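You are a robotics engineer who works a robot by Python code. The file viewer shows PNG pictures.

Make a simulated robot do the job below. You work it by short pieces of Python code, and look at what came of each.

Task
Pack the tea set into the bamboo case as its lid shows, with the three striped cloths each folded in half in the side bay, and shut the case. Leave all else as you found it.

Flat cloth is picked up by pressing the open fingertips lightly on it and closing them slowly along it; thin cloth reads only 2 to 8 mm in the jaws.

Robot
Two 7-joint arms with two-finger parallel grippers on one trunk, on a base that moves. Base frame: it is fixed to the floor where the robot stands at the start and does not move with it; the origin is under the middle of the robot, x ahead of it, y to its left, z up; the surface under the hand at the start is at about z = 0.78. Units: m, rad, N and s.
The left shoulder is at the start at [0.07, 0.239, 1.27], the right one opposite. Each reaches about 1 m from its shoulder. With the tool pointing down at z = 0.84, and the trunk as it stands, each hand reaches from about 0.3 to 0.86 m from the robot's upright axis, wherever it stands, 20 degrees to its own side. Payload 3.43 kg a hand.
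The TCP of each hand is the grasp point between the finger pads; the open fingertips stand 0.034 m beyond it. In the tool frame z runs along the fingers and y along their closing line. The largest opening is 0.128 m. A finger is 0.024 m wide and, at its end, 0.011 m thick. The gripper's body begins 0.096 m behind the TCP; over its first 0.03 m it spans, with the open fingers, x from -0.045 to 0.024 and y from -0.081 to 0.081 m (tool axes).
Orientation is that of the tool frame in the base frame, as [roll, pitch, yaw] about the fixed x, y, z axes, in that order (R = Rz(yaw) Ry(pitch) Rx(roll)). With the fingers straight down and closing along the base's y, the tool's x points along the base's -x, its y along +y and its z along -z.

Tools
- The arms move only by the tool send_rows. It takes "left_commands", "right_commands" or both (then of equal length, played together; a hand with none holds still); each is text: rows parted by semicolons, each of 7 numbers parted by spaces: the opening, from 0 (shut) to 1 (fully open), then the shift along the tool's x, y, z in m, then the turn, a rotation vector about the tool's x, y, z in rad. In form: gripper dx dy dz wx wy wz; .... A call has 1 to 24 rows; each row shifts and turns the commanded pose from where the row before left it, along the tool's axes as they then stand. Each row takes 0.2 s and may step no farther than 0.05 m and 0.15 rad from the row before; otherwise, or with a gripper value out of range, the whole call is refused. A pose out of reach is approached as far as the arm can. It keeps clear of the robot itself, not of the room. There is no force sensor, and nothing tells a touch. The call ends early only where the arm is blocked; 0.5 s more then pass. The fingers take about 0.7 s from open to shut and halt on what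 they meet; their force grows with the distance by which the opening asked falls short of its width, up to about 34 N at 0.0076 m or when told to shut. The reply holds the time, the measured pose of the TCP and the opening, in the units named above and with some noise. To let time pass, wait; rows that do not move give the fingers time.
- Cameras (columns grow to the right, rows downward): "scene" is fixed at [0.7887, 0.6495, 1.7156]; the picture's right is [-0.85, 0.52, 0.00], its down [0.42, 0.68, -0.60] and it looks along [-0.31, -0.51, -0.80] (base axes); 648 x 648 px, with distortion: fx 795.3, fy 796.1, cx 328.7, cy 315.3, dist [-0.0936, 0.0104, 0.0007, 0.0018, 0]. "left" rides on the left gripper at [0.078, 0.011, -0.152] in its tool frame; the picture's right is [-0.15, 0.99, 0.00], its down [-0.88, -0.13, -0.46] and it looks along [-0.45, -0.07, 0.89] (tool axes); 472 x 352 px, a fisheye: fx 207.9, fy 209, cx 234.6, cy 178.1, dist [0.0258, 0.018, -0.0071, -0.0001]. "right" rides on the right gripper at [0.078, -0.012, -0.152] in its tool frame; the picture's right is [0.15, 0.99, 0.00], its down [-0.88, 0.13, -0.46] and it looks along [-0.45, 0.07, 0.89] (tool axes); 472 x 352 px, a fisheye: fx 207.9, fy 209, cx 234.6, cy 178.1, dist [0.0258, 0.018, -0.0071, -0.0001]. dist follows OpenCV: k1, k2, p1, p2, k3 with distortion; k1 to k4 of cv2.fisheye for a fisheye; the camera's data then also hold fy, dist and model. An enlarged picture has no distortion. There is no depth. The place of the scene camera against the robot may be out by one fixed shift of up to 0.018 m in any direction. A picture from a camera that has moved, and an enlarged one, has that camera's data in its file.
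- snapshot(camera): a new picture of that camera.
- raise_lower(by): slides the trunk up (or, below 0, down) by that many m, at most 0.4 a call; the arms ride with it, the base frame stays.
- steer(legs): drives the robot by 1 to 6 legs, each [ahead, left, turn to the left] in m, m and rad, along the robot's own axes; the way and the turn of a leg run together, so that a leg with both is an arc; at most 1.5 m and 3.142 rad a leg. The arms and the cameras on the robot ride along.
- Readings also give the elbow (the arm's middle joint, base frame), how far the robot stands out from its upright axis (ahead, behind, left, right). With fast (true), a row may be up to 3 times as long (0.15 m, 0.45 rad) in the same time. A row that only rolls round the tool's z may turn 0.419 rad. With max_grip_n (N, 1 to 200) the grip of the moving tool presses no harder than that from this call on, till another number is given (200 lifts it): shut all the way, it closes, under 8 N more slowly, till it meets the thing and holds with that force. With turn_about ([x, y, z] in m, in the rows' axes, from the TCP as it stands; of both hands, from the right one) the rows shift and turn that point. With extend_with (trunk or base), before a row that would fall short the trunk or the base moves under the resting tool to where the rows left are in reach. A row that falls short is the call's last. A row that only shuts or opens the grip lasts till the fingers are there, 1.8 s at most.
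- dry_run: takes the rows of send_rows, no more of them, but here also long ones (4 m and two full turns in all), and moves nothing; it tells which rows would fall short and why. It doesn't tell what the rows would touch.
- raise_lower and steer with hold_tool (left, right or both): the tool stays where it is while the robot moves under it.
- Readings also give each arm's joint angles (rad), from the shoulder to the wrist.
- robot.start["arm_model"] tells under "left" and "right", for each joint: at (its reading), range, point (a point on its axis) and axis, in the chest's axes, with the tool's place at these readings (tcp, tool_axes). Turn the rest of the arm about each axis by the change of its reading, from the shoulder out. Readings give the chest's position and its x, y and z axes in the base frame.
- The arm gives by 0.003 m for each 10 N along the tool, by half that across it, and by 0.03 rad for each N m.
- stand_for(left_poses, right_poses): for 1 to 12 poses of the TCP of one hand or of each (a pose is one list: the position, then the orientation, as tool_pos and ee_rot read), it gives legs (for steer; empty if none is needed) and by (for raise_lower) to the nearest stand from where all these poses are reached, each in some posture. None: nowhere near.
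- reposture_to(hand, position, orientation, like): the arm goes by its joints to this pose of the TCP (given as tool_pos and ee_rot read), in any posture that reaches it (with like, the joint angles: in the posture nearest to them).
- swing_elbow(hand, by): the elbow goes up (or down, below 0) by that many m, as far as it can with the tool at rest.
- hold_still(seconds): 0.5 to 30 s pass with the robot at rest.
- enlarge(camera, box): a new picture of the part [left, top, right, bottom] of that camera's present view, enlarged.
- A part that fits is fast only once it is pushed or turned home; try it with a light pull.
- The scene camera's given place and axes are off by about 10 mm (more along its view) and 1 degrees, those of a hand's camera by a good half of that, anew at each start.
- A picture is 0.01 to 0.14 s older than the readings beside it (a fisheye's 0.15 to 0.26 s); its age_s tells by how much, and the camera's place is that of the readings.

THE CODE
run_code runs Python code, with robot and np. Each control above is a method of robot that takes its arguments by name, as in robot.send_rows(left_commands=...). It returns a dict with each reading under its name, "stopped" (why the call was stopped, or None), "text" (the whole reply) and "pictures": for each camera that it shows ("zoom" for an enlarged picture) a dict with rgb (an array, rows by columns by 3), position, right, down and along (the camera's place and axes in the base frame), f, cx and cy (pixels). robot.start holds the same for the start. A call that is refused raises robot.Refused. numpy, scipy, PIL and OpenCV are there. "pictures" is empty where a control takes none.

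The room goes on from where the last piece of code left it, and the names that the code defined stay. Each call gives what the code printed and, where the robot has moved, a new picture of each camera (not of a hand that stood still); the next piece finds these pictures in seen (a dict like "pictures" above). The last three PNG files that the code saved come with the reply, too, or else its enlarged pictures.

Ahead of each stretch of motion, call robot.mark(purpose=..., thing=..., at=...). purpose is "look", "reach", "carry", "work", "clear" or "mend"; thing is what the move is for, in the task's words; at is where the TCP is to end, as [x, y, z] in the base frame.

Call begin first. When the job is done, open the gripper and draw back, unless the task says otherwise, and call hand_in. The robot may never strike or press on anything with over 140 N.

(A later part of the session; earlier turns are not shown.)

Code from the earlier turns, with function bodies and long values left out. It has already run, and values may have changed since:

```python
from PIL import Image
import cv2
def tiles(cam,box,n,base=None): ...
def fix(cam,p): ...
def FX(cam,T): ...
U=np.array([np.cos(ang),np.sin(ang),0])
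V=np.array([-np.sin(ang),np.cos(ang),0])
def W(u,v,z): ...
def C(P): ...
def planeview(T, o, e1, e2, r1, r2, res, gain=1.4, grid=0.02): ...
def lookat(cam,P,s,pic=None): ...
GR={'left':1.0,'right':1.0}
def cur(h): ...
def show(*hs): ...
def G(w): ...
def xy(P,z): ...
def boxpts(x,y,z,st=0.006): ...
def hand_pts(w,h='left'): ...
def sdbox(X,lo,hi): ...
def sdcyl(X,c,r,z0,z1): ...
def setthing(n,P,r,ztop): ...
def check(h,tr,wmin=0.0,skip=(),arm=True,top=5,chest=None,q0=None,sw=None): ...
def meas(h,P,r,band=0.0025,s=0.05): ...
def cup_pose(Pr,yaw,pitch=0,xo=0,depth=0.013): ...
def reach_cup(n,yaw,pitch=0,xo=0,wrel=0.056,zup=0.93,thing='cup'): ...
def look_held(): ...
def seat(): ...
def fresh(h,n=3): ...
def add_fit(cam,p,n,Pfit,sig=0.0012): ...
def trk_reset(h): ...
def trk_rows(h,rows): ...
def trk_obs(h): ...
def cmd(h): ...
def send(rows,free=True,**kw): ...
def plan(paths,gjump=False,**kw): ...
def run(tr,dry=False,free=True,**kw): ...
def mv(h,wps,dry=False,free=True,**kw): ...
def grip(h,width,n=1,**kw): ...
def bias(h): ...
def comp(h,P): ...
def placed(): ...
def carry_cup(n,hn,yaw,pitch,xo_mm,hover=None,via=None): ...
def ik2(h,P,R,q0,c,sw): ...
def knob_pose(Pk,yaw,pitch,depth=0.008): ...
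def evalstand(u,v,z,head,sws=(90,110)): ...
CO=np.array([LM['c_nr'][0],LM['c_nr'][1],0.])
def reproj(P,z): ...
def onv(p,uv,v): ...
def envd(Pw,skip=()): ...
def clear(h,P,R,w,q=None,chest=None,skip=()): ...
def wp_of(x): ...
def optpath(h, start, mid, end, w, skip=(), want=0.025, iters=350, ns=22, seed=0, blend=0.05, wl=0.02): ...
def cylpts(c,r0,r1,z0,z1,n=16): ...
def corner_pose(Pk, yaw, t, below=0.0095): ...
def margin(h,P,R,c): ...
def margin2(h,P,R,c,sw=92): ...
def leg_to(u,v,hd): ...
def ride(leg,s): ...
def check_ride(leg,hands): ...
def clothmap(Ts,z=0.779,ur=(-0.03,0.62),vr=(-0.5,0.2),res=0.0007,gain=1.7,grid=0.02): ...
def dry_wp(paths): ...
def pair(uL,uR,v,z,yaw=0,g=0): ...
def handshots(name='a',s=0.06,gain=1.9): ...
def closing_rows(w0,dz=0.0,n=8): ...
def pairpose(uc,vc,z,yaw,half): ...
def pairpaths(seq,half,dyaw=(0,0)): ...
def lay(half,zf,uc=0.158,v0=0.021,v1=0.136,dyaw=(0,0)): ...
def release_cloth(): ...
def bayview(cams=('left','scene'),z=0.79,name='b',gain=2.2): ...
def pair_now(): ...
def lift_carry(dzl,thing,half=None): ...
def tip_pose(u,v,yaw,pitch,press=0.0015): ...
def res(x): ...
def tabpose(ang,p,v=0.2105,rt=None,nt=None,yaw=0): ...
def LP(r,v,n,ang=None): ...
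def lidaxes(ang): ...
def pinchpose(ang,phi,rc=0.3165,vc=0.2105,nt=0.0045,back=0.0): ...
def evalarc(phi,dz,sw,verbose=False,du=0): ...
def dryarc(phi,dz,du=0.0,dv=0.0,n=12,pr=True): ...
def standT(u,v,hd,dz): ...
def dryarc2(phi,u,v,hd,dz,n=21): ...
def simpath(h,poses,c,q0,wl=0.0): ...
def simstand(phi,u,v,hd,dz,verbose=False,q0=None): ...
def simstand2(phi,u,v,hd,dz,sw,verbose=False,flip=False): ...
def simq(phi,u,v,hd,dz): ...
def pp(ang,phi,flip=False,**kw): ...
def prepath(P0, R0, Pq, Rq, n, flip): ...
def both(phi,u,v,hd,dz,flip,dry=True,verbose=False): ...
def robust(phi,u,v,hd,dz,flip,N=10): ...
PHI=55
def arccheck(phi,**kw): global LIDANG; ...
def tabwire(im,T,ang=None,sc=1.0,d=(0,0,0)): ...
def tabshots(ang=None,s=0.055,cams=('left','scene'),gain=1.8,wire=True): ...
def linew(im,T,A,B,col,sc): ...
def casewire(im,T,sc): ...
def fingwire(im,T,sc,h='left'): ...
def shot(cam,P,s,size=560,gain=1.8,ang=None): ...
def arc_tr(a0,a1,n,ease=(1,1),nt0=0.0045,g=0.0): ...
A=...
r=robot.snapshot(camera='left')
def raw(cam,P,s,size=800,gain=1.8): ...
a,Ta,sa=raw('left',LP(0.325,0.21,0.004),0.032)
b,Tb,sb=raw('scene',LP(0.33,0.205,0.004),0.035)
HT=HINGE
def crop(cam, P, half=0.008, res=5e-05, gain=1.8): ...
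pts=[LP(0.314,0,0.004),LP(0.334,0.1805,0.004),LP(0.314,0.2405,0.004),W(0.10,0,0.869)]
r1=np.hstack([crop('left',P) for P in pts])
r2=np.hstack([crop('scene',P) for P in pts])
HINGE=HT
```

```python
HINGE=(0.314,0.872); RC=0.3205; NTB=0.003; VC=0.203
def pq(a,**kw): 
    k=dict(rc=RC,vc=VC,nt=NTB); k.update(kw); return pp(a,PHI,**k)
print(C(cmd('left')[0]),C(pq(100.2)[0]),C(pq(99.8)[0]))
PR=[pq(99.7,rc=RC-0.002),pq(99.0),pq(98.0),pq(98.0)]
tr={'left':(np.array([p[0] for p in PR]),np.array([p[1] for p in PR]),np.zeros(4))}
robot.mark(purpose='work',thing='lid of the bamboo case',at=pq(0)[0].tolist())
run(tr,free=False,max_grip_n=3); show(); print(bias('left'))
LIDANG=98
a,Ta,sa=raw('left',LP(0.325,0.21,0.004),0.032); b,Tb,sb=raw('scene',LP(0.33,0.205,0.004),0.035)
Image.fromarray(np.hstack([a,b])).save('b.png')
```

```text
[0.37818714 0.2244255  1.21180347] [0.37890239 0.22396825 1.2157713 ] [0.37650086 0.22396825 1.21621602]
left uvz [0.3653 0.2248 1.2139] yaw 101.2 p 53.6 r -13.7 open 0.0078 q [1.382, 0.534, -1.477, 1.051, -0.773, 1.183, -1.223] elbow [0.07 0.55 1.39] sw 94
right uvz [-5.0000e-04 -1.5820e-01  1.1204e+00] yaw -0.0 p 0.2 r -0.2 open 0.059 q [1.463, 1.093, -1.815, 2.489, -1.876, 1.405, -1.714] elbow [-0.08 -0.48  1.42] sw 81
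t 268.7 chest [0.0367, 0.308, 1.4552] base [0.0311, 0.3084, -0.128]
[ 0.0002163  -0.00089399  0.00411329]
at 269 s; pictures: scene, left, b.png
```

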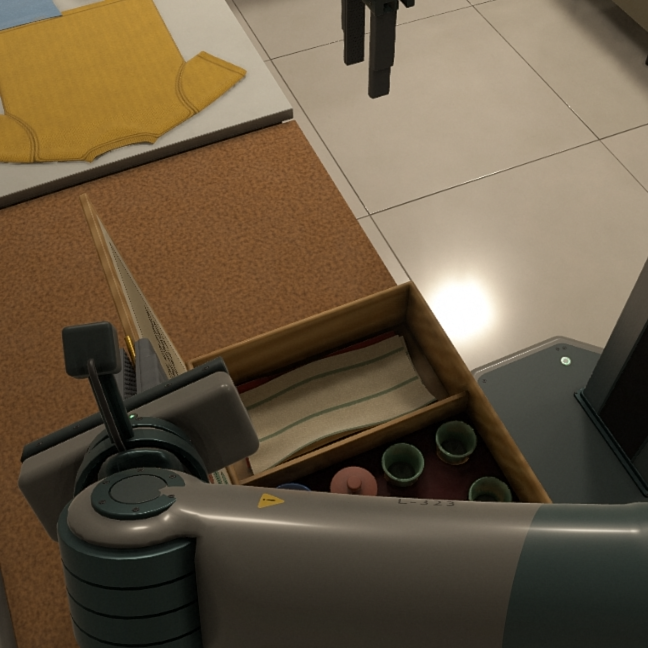

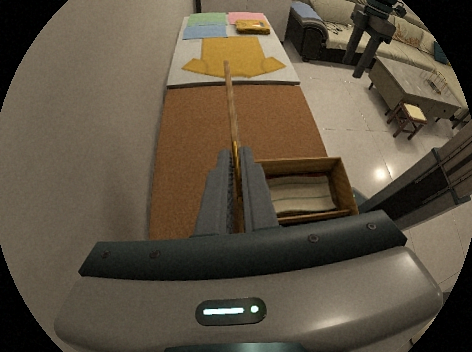

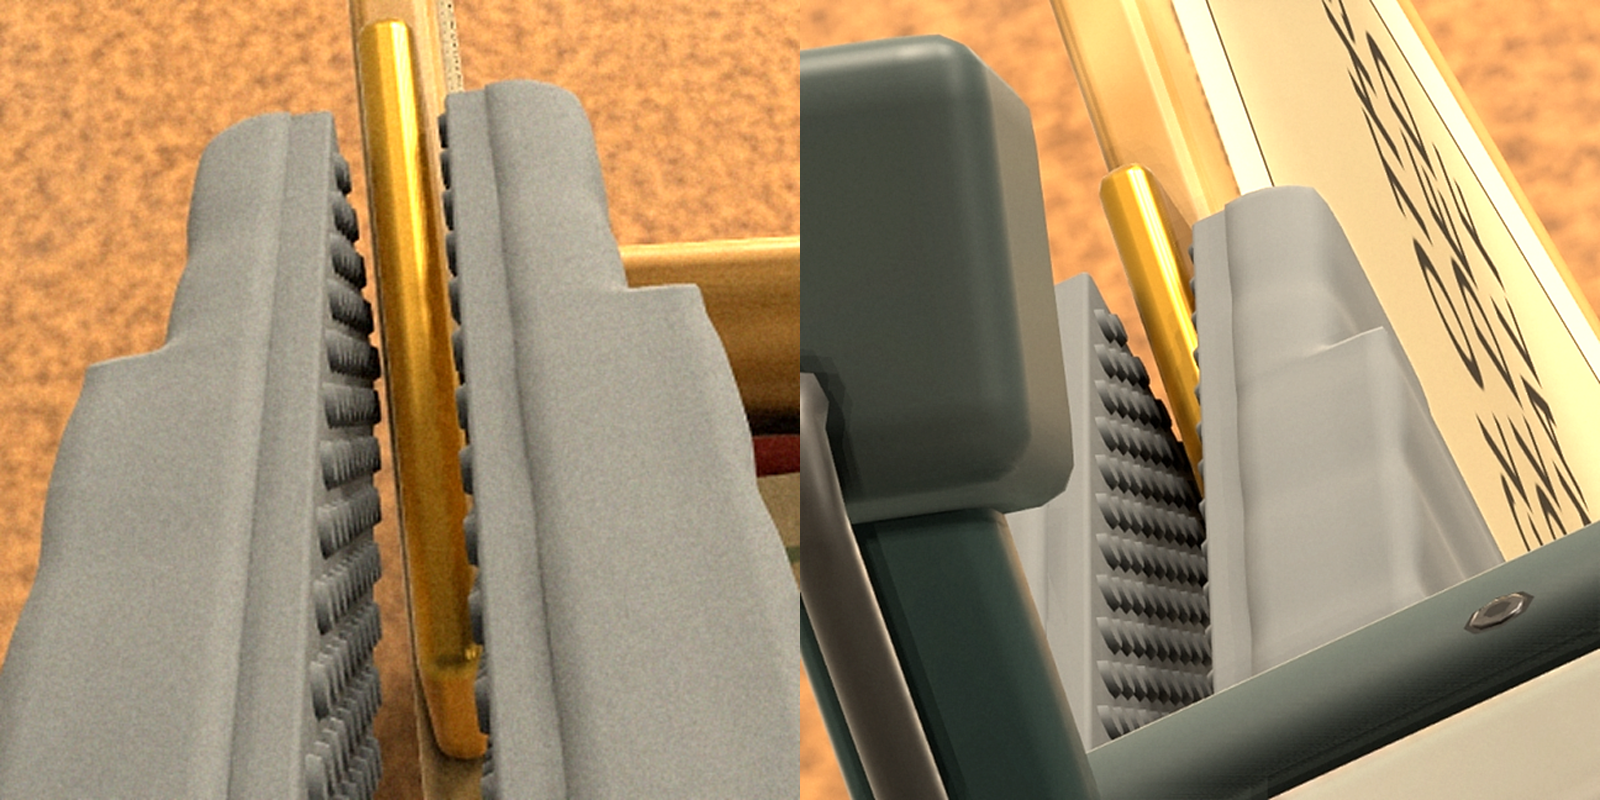

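```python
robot.mark(purpose='mend',thing='lid of the bamboo case',at=pq(98)[0].tolist())
send({'left':['%.4f 0 0 0 0 0 0'%G(0.013)]},free=False,max_grip_n=15); print(bias('left'))
send({'left':['0 0 0 0 0 0 0']},free=False); show(); print(bias('left'))
a,Ta,sa=raw('left',LP(0.325,0.21,0.004),0.032); b,Tb,sb=raw('scene',LP(0.33,0.205,0.004),0.035)
Image.fromarray(np.hstack([a,b])).save('b.png')
```

```text
[ 0.0002163  -0.00029399 -0.00038671]
left uvz [0.3651 0.2245 1.2183] yaw 100.9 p 54.3 r -13.3 open 0.0047 q [1.381, 0.534, -1.468, 1.049, -0.768, 1.183, -1.23] elbow [0.07 0.55 1.39] sw 94
right uvz [-0.0012 -0.1584  1.1204] yaw -0.0 p 0.1 r -0.2 open 0.059 q [1.461, 1.093, -1.815, 2.485, -1.876, 1.403, -1.714] elbow [-0.08 -0.48  1.42] sw 81
t 270.8 chest [0.0349, 0.3081, 1.4554] base [0.0312, 0.3084, -0.128]
[ 0.0005163  -0.00059399 -0.00028671]
at 271 s; pictures: scene, left, b.png
```

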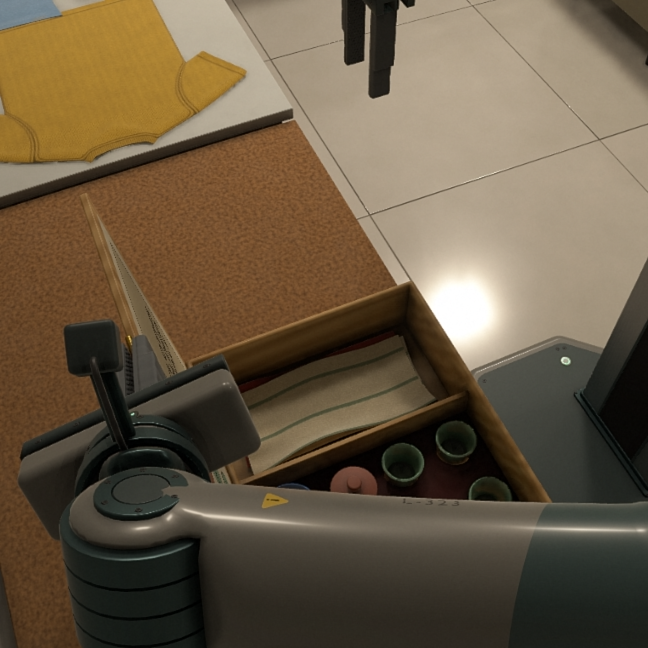

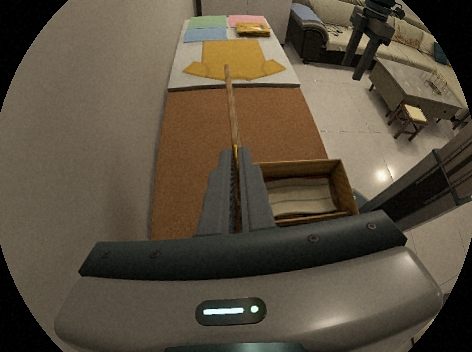

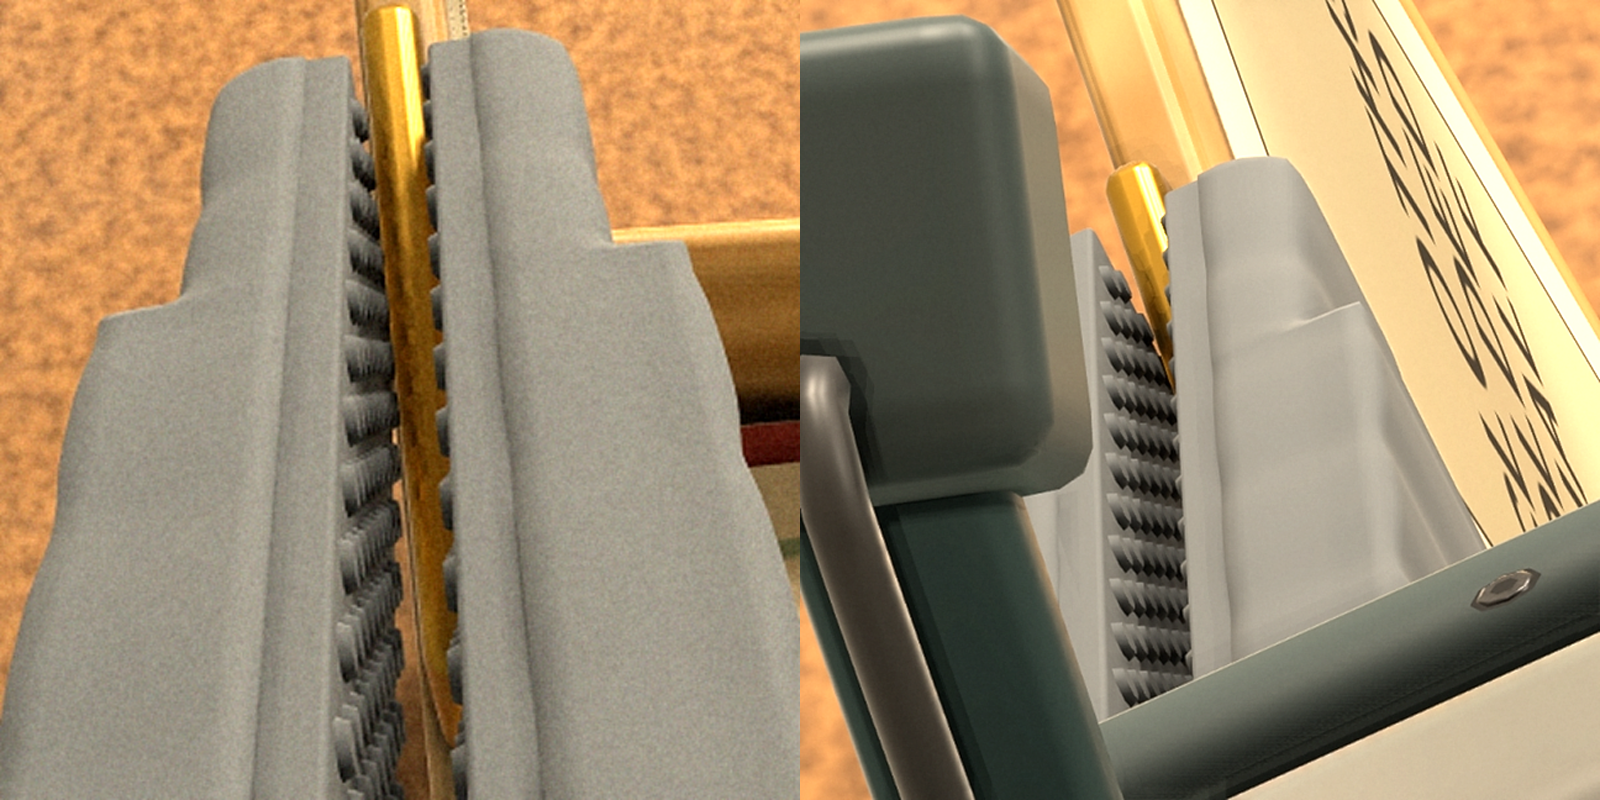

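```python
def arc_tr(a0,a1,n):
    s=np.linspace(0,1,2001)
    v=np.minimum(1,np.minimum(np.sqrt(0.04+s/0.08),np.sqrt(0.02+(1-s)/0.16)))
    T=np.r_[0,np.cumsum(1/v[1:])]; x=np.interp(np.arange(1,n+1)/n*T[-1],T,s)
    A=a0+(a1-a0)*x; PR=[pq(a) for a in A]
    return A,{'left':(np.array([p[0] for p in PR]),np.array([p[1] for p in PR]),np.zeros(n))}
ok=all('every' in run(arc_tr(98,-0.5,n)[1],dry=True) for n in (22,24))
A,ta=arc_tr(98,2.0,24); print(A.round(1))
if ok and 'every' in run(ta,dry=True):
    robot.mark(purpose='work',thing='lid of the bamboo case',at=pq(0)[0].tolist())
    r=run(ta,free=False); show(); print(bias('left'), r['stopped'])
    LIDANG=2
    a,Ta,sa=raw('left',LP(0.32,0.19,0.0),0.06); b,Tb,sb=raw('right',LP(0.314,0.1,0.0),0.15)
    Image.fromarray(np.hstack([a,b])).save('b.png')
```

```text
dry 22 rows: every row is in reach
dry 24 rows: every row is in reach
[96.3 93.2 88.8 84.1 79.4 74.7 70.1 65.4 60.7 56.  51.4 46.7 42.  37.3
 32.6 28.  23.3 18.6 14.1 10.2  7.1  4.7  3.   2. ]
dry 24 rows: every row is in reach
left uvz [-0.036   0.2256  0.8859] yaw 35.1 p 1.4 r 89.0 open 0.0049 q [-0.031, 0.742, -1.143, 1.604, -2.667, -0.637, -1.67] elbow [-0.31  0.63  1.12] sw 86
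right uvz [-1.1000e-03 -1.5860e-01  1.1203e+00] yaw -0.0 p 0.2 r -0.2 open 0.059 q [1.463, 1.091, -1.813, 2.48, -1.871, 1.403, -1.719] elbow [-0.08 -0.48  1.42] sw 81
t 276.6 chest [0.0329, 0.3082, 1.4546] base [0.0312, 0.3083, -0.128]
[ 0.00019232 -0.00174175  0.00130626] None
at 277 s; pictures: scene, left, b.png
```

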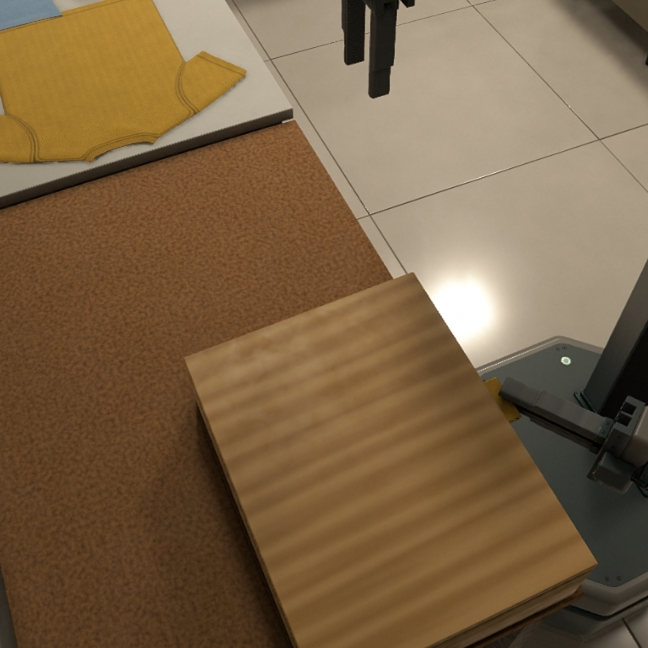

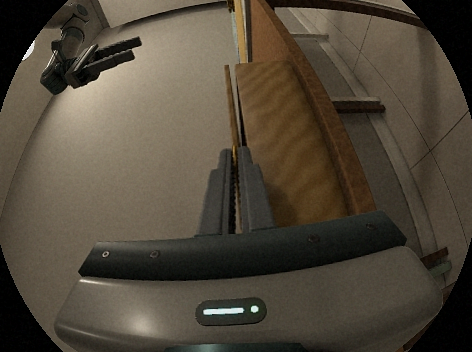

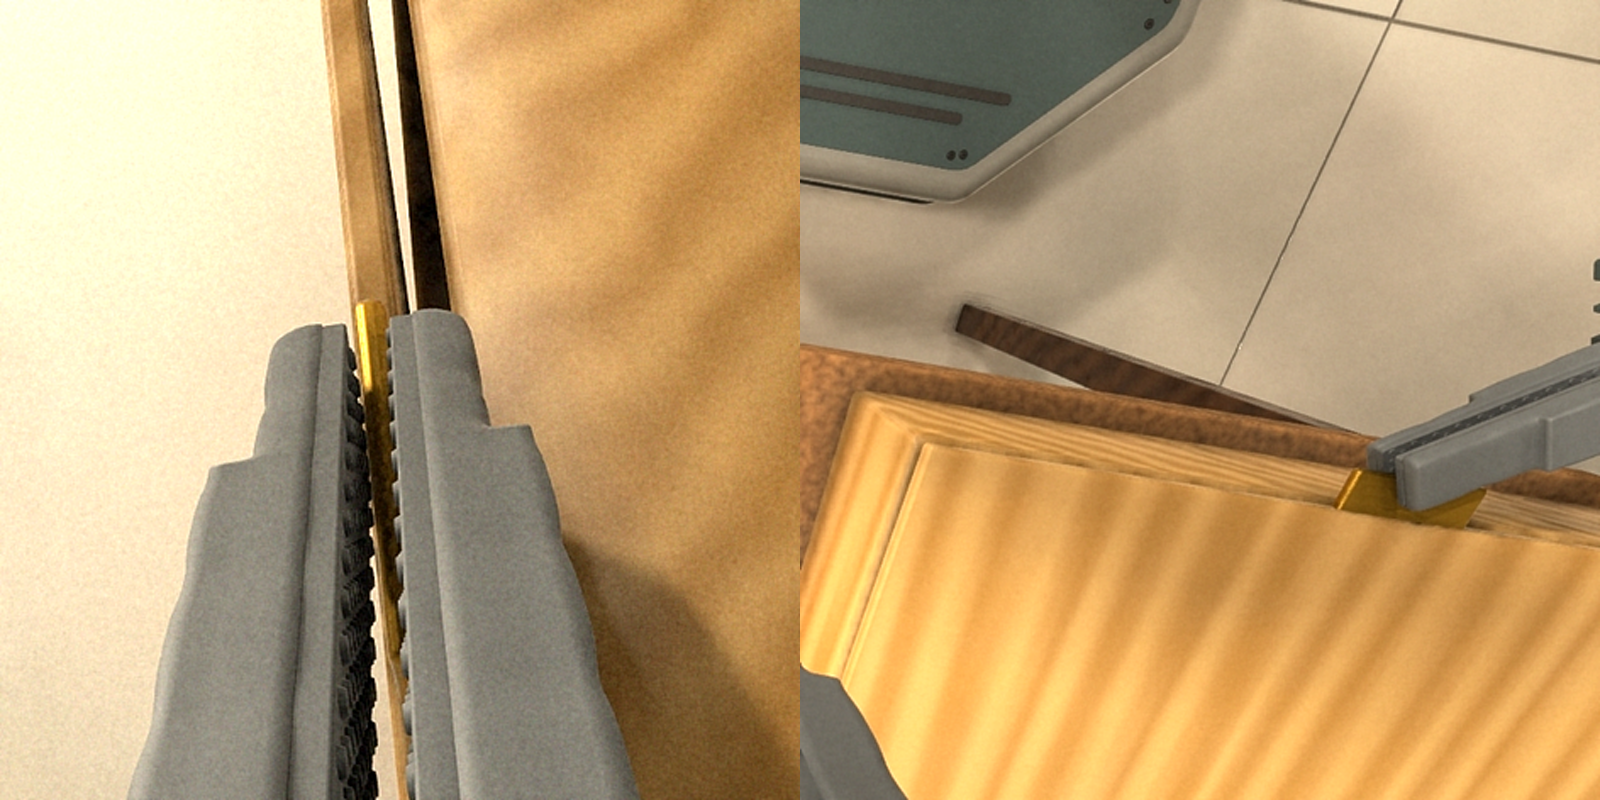

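```python
PR=[pq(a) for a in (1.4,0.8,0.35,0.1)]
tr={'left':(np.array([p[0] for p in PR]),np.array([p[1] for p in PR]),np.zeros(4))}
r=run(tr,free=False); print(bias('left'),r['stopped'])
LIDANG=0
a,Ta,sa=raw('left',LP(0.32,0.15,0.0),0.08)
Pe,Re=pq(0.1,back=0.05); Pf=W(-0.15,0.34,0.93)
g0=GR['left']; GR['left']=G(0.03)
tr=plan({'left':[(Pe,Re,G(0.04),0.025),(Pf,Re,G(0.07),0)]},vmax=0.035,v0=0.25); GR['left']=g0
check('left',tr,arm=False); t=run(tr,dry=True)
Image.fromarray(a).save('b.png'); show()
```

```text
[ 0.00025487 -0.00172677 -0.00089147] None
left 8 rows; ik err 0.000; tip-near wall 12.2 mm @0; tip-tab 12.5 mm @0; tip-lid 16.1 mm @0; finger-tab 22.4 mm @0; finger-near wall 37.4 mm @0
dry 8 rows: every row is in reach
left uvz [-0.0363  0.2257  0.8765] yaw 35.1 p -0.2 r 90.1 open 0.0047 q [0.042, 0.737, -1.264, 1.545, -2.569, -0.724, -1.765] elbow [-0.29  0.63  1.12] sw 81
right uvz [-0.0014 -0.1585  1.1204] yaw -0.0 p 0.1 r -0.2 open 0.059 q [1.461, 1.089, -1.815, 2.478, -1.873, 1.401, -1.719] elbow [-0.08 -0.48  1.42] sw 81
t 277.9 chest [0.0323, 0.3082, 1.4553] base [0.0312, 0.3083, -0.128]
at 278 s; pictures: scene, left, b.png
```

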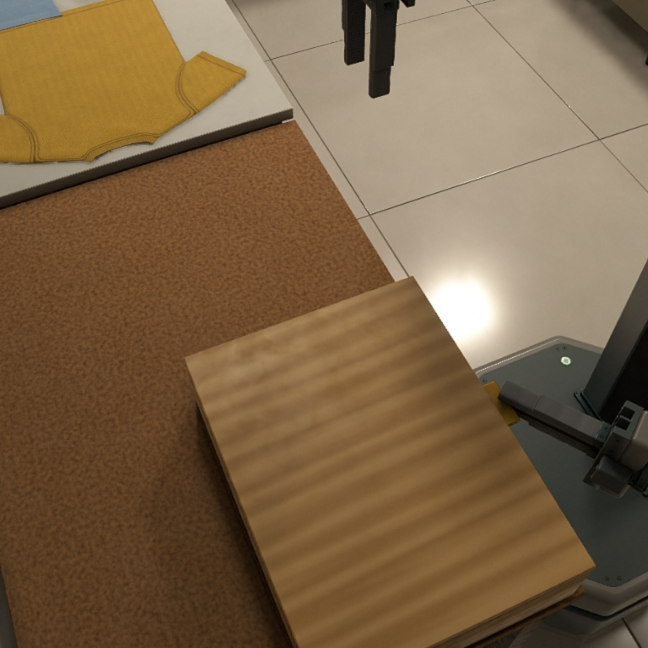

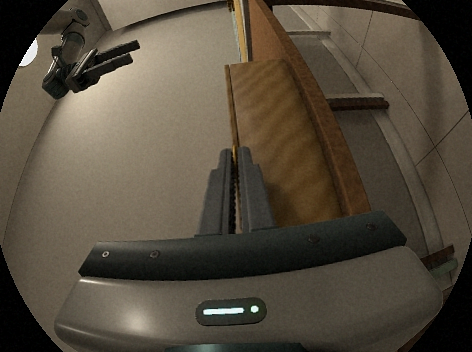

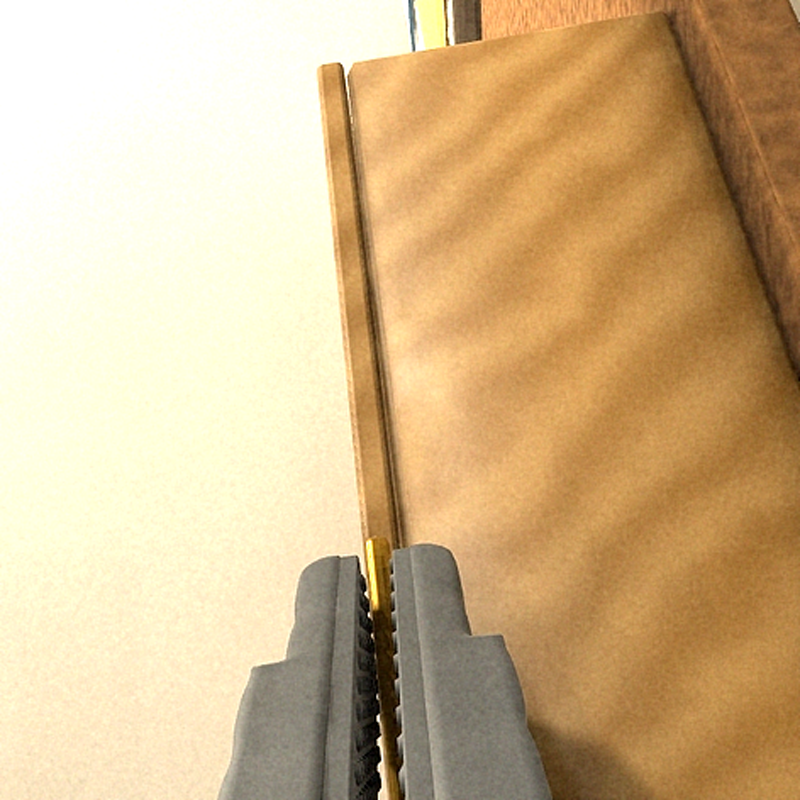

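```python
robot.mark(purpose='clear',thing='lid of the bamboo case',at=Pf.tolist())
send({'left':['%.4f 0 0 0 0 0 0'%G(0.03)]},free=False,max_grip_n=200)
r=run(tr); show()
a,_,_=raw('left',W(0.0,0.21,0.86),0.2,700); b,_,_=raw('scene',W(0.15,0.21,0.86),0.27,700); c,_,_=raw('right',W(0.15,0.0,0.85),0.2,700)
Image.fromarray(np.hstack([a,b,c])).save('b.png')
Ts=FX('scene',tiles('scene',[150,240,648,648],(2,2)))
Image.fromarray(planeview(Ts,xy(CO,0.878),U,V,(-0.05,0.36),(-0.04,0.46),0.0006,gain=1.5,grid=0.02)).save('a.png')
```

```text
left uvz [-0.1503  0.3426  0.9287] yaw 35.1 p 0.0 r 89.7 open 0.0699 q [-0.141, 1.04, -1.309, 1.721, -2.538, -0.941, -1.861] elbow [-0.34  0.72  1.21] sw 16
right uvz [-0.0014 -0.1577  1.1206] yaw -0.0 p 0.1 r -0.1 open 0.059 q [1.463, 1.089, -1.813, 2.477, -1.869, 1.403, -1.721] elbow [-0.08 -0.48  1.42] sw 81
t 281.6 chest [0.0315, 0.3092, 1.4545] base [0.0312, 0.3083, -0.128]
at 282 s; pictures: scene, left, a.png
```

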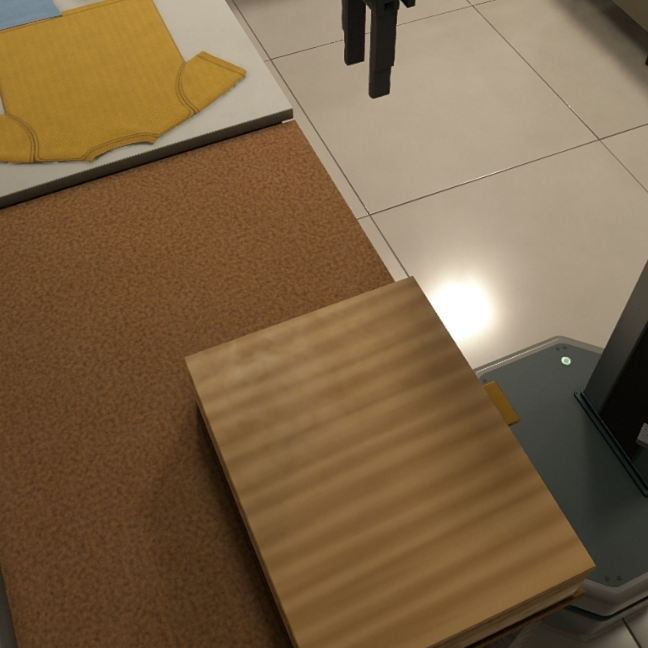

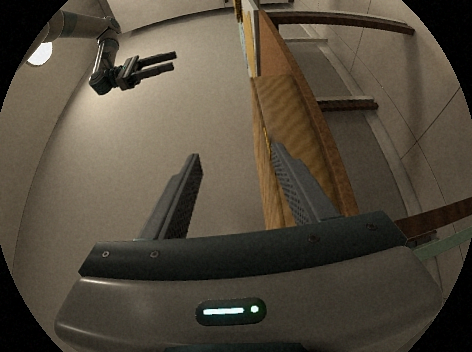

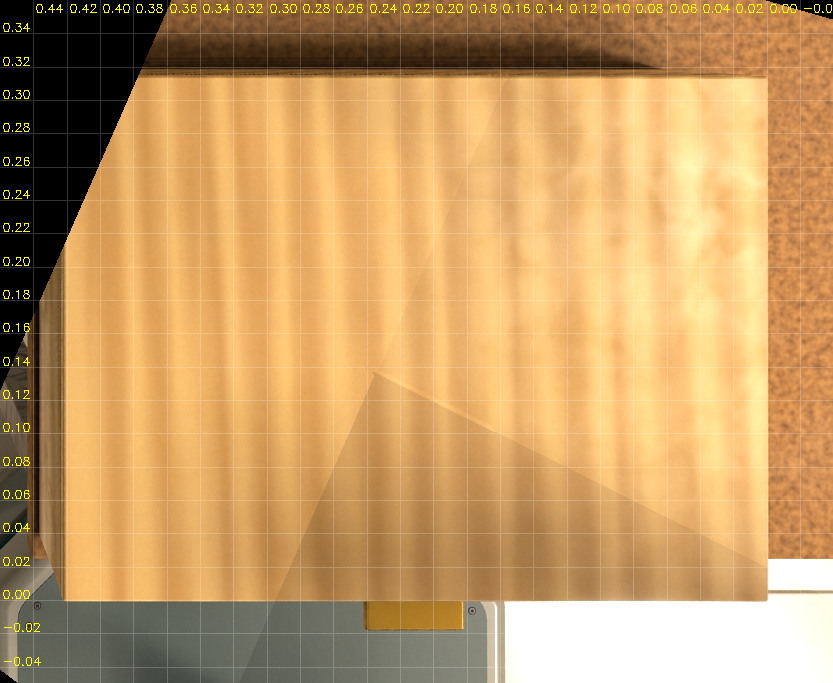

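```python
a,_,_=raw('left',W(0.0,0.12,0.865),0.13,700); b,_,_=raw('scene',W(0.06,0.421,0.86),0.08,700); c,_,_=raw('right',W(0.15,0.0,0.85),0.2,700)
Image.fromarray(np.hstack([a,b,c])).save('c.png')
```

```text
at 282 s; pictures: none, as the robot has not moved
```

View /tmp/c.png

```text
The path /tmp/c.png does not exist. Please provide a valid path.
```

```python
import os; print(os.getcwd())
Image.fromarray(np.hstack([a,b,c])).save('b.png')
```

```text
/workdir/runs/start0
at 282 s; pictures: none, as the robot has not moved
```

View /workdir/runs/start0/c.png

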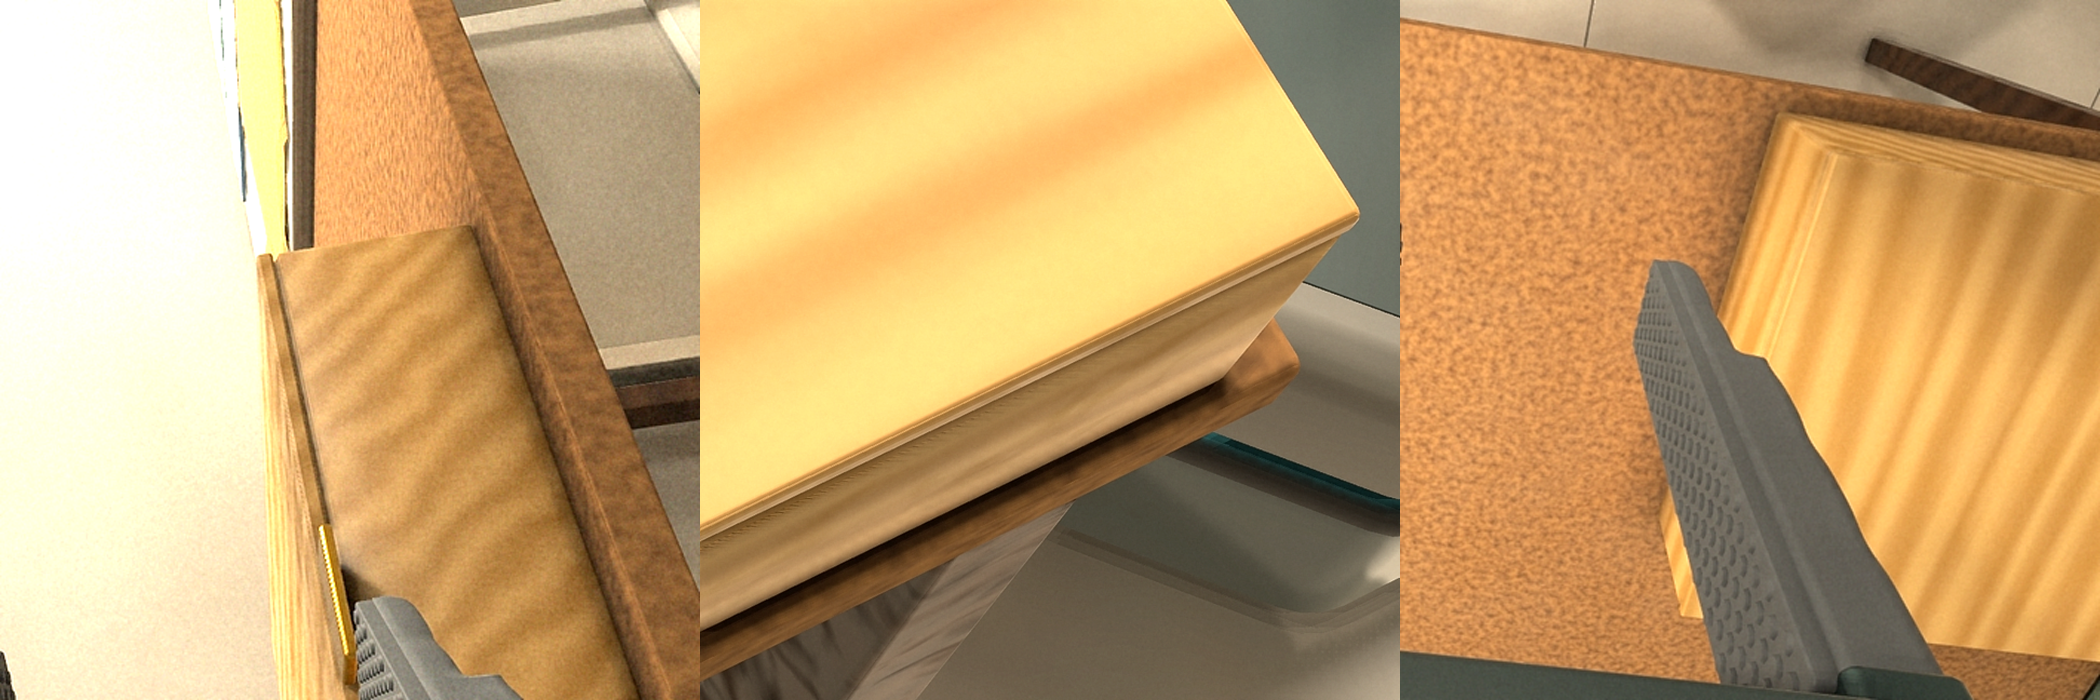

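Request:
hand_in()

```text
Handed in.
```

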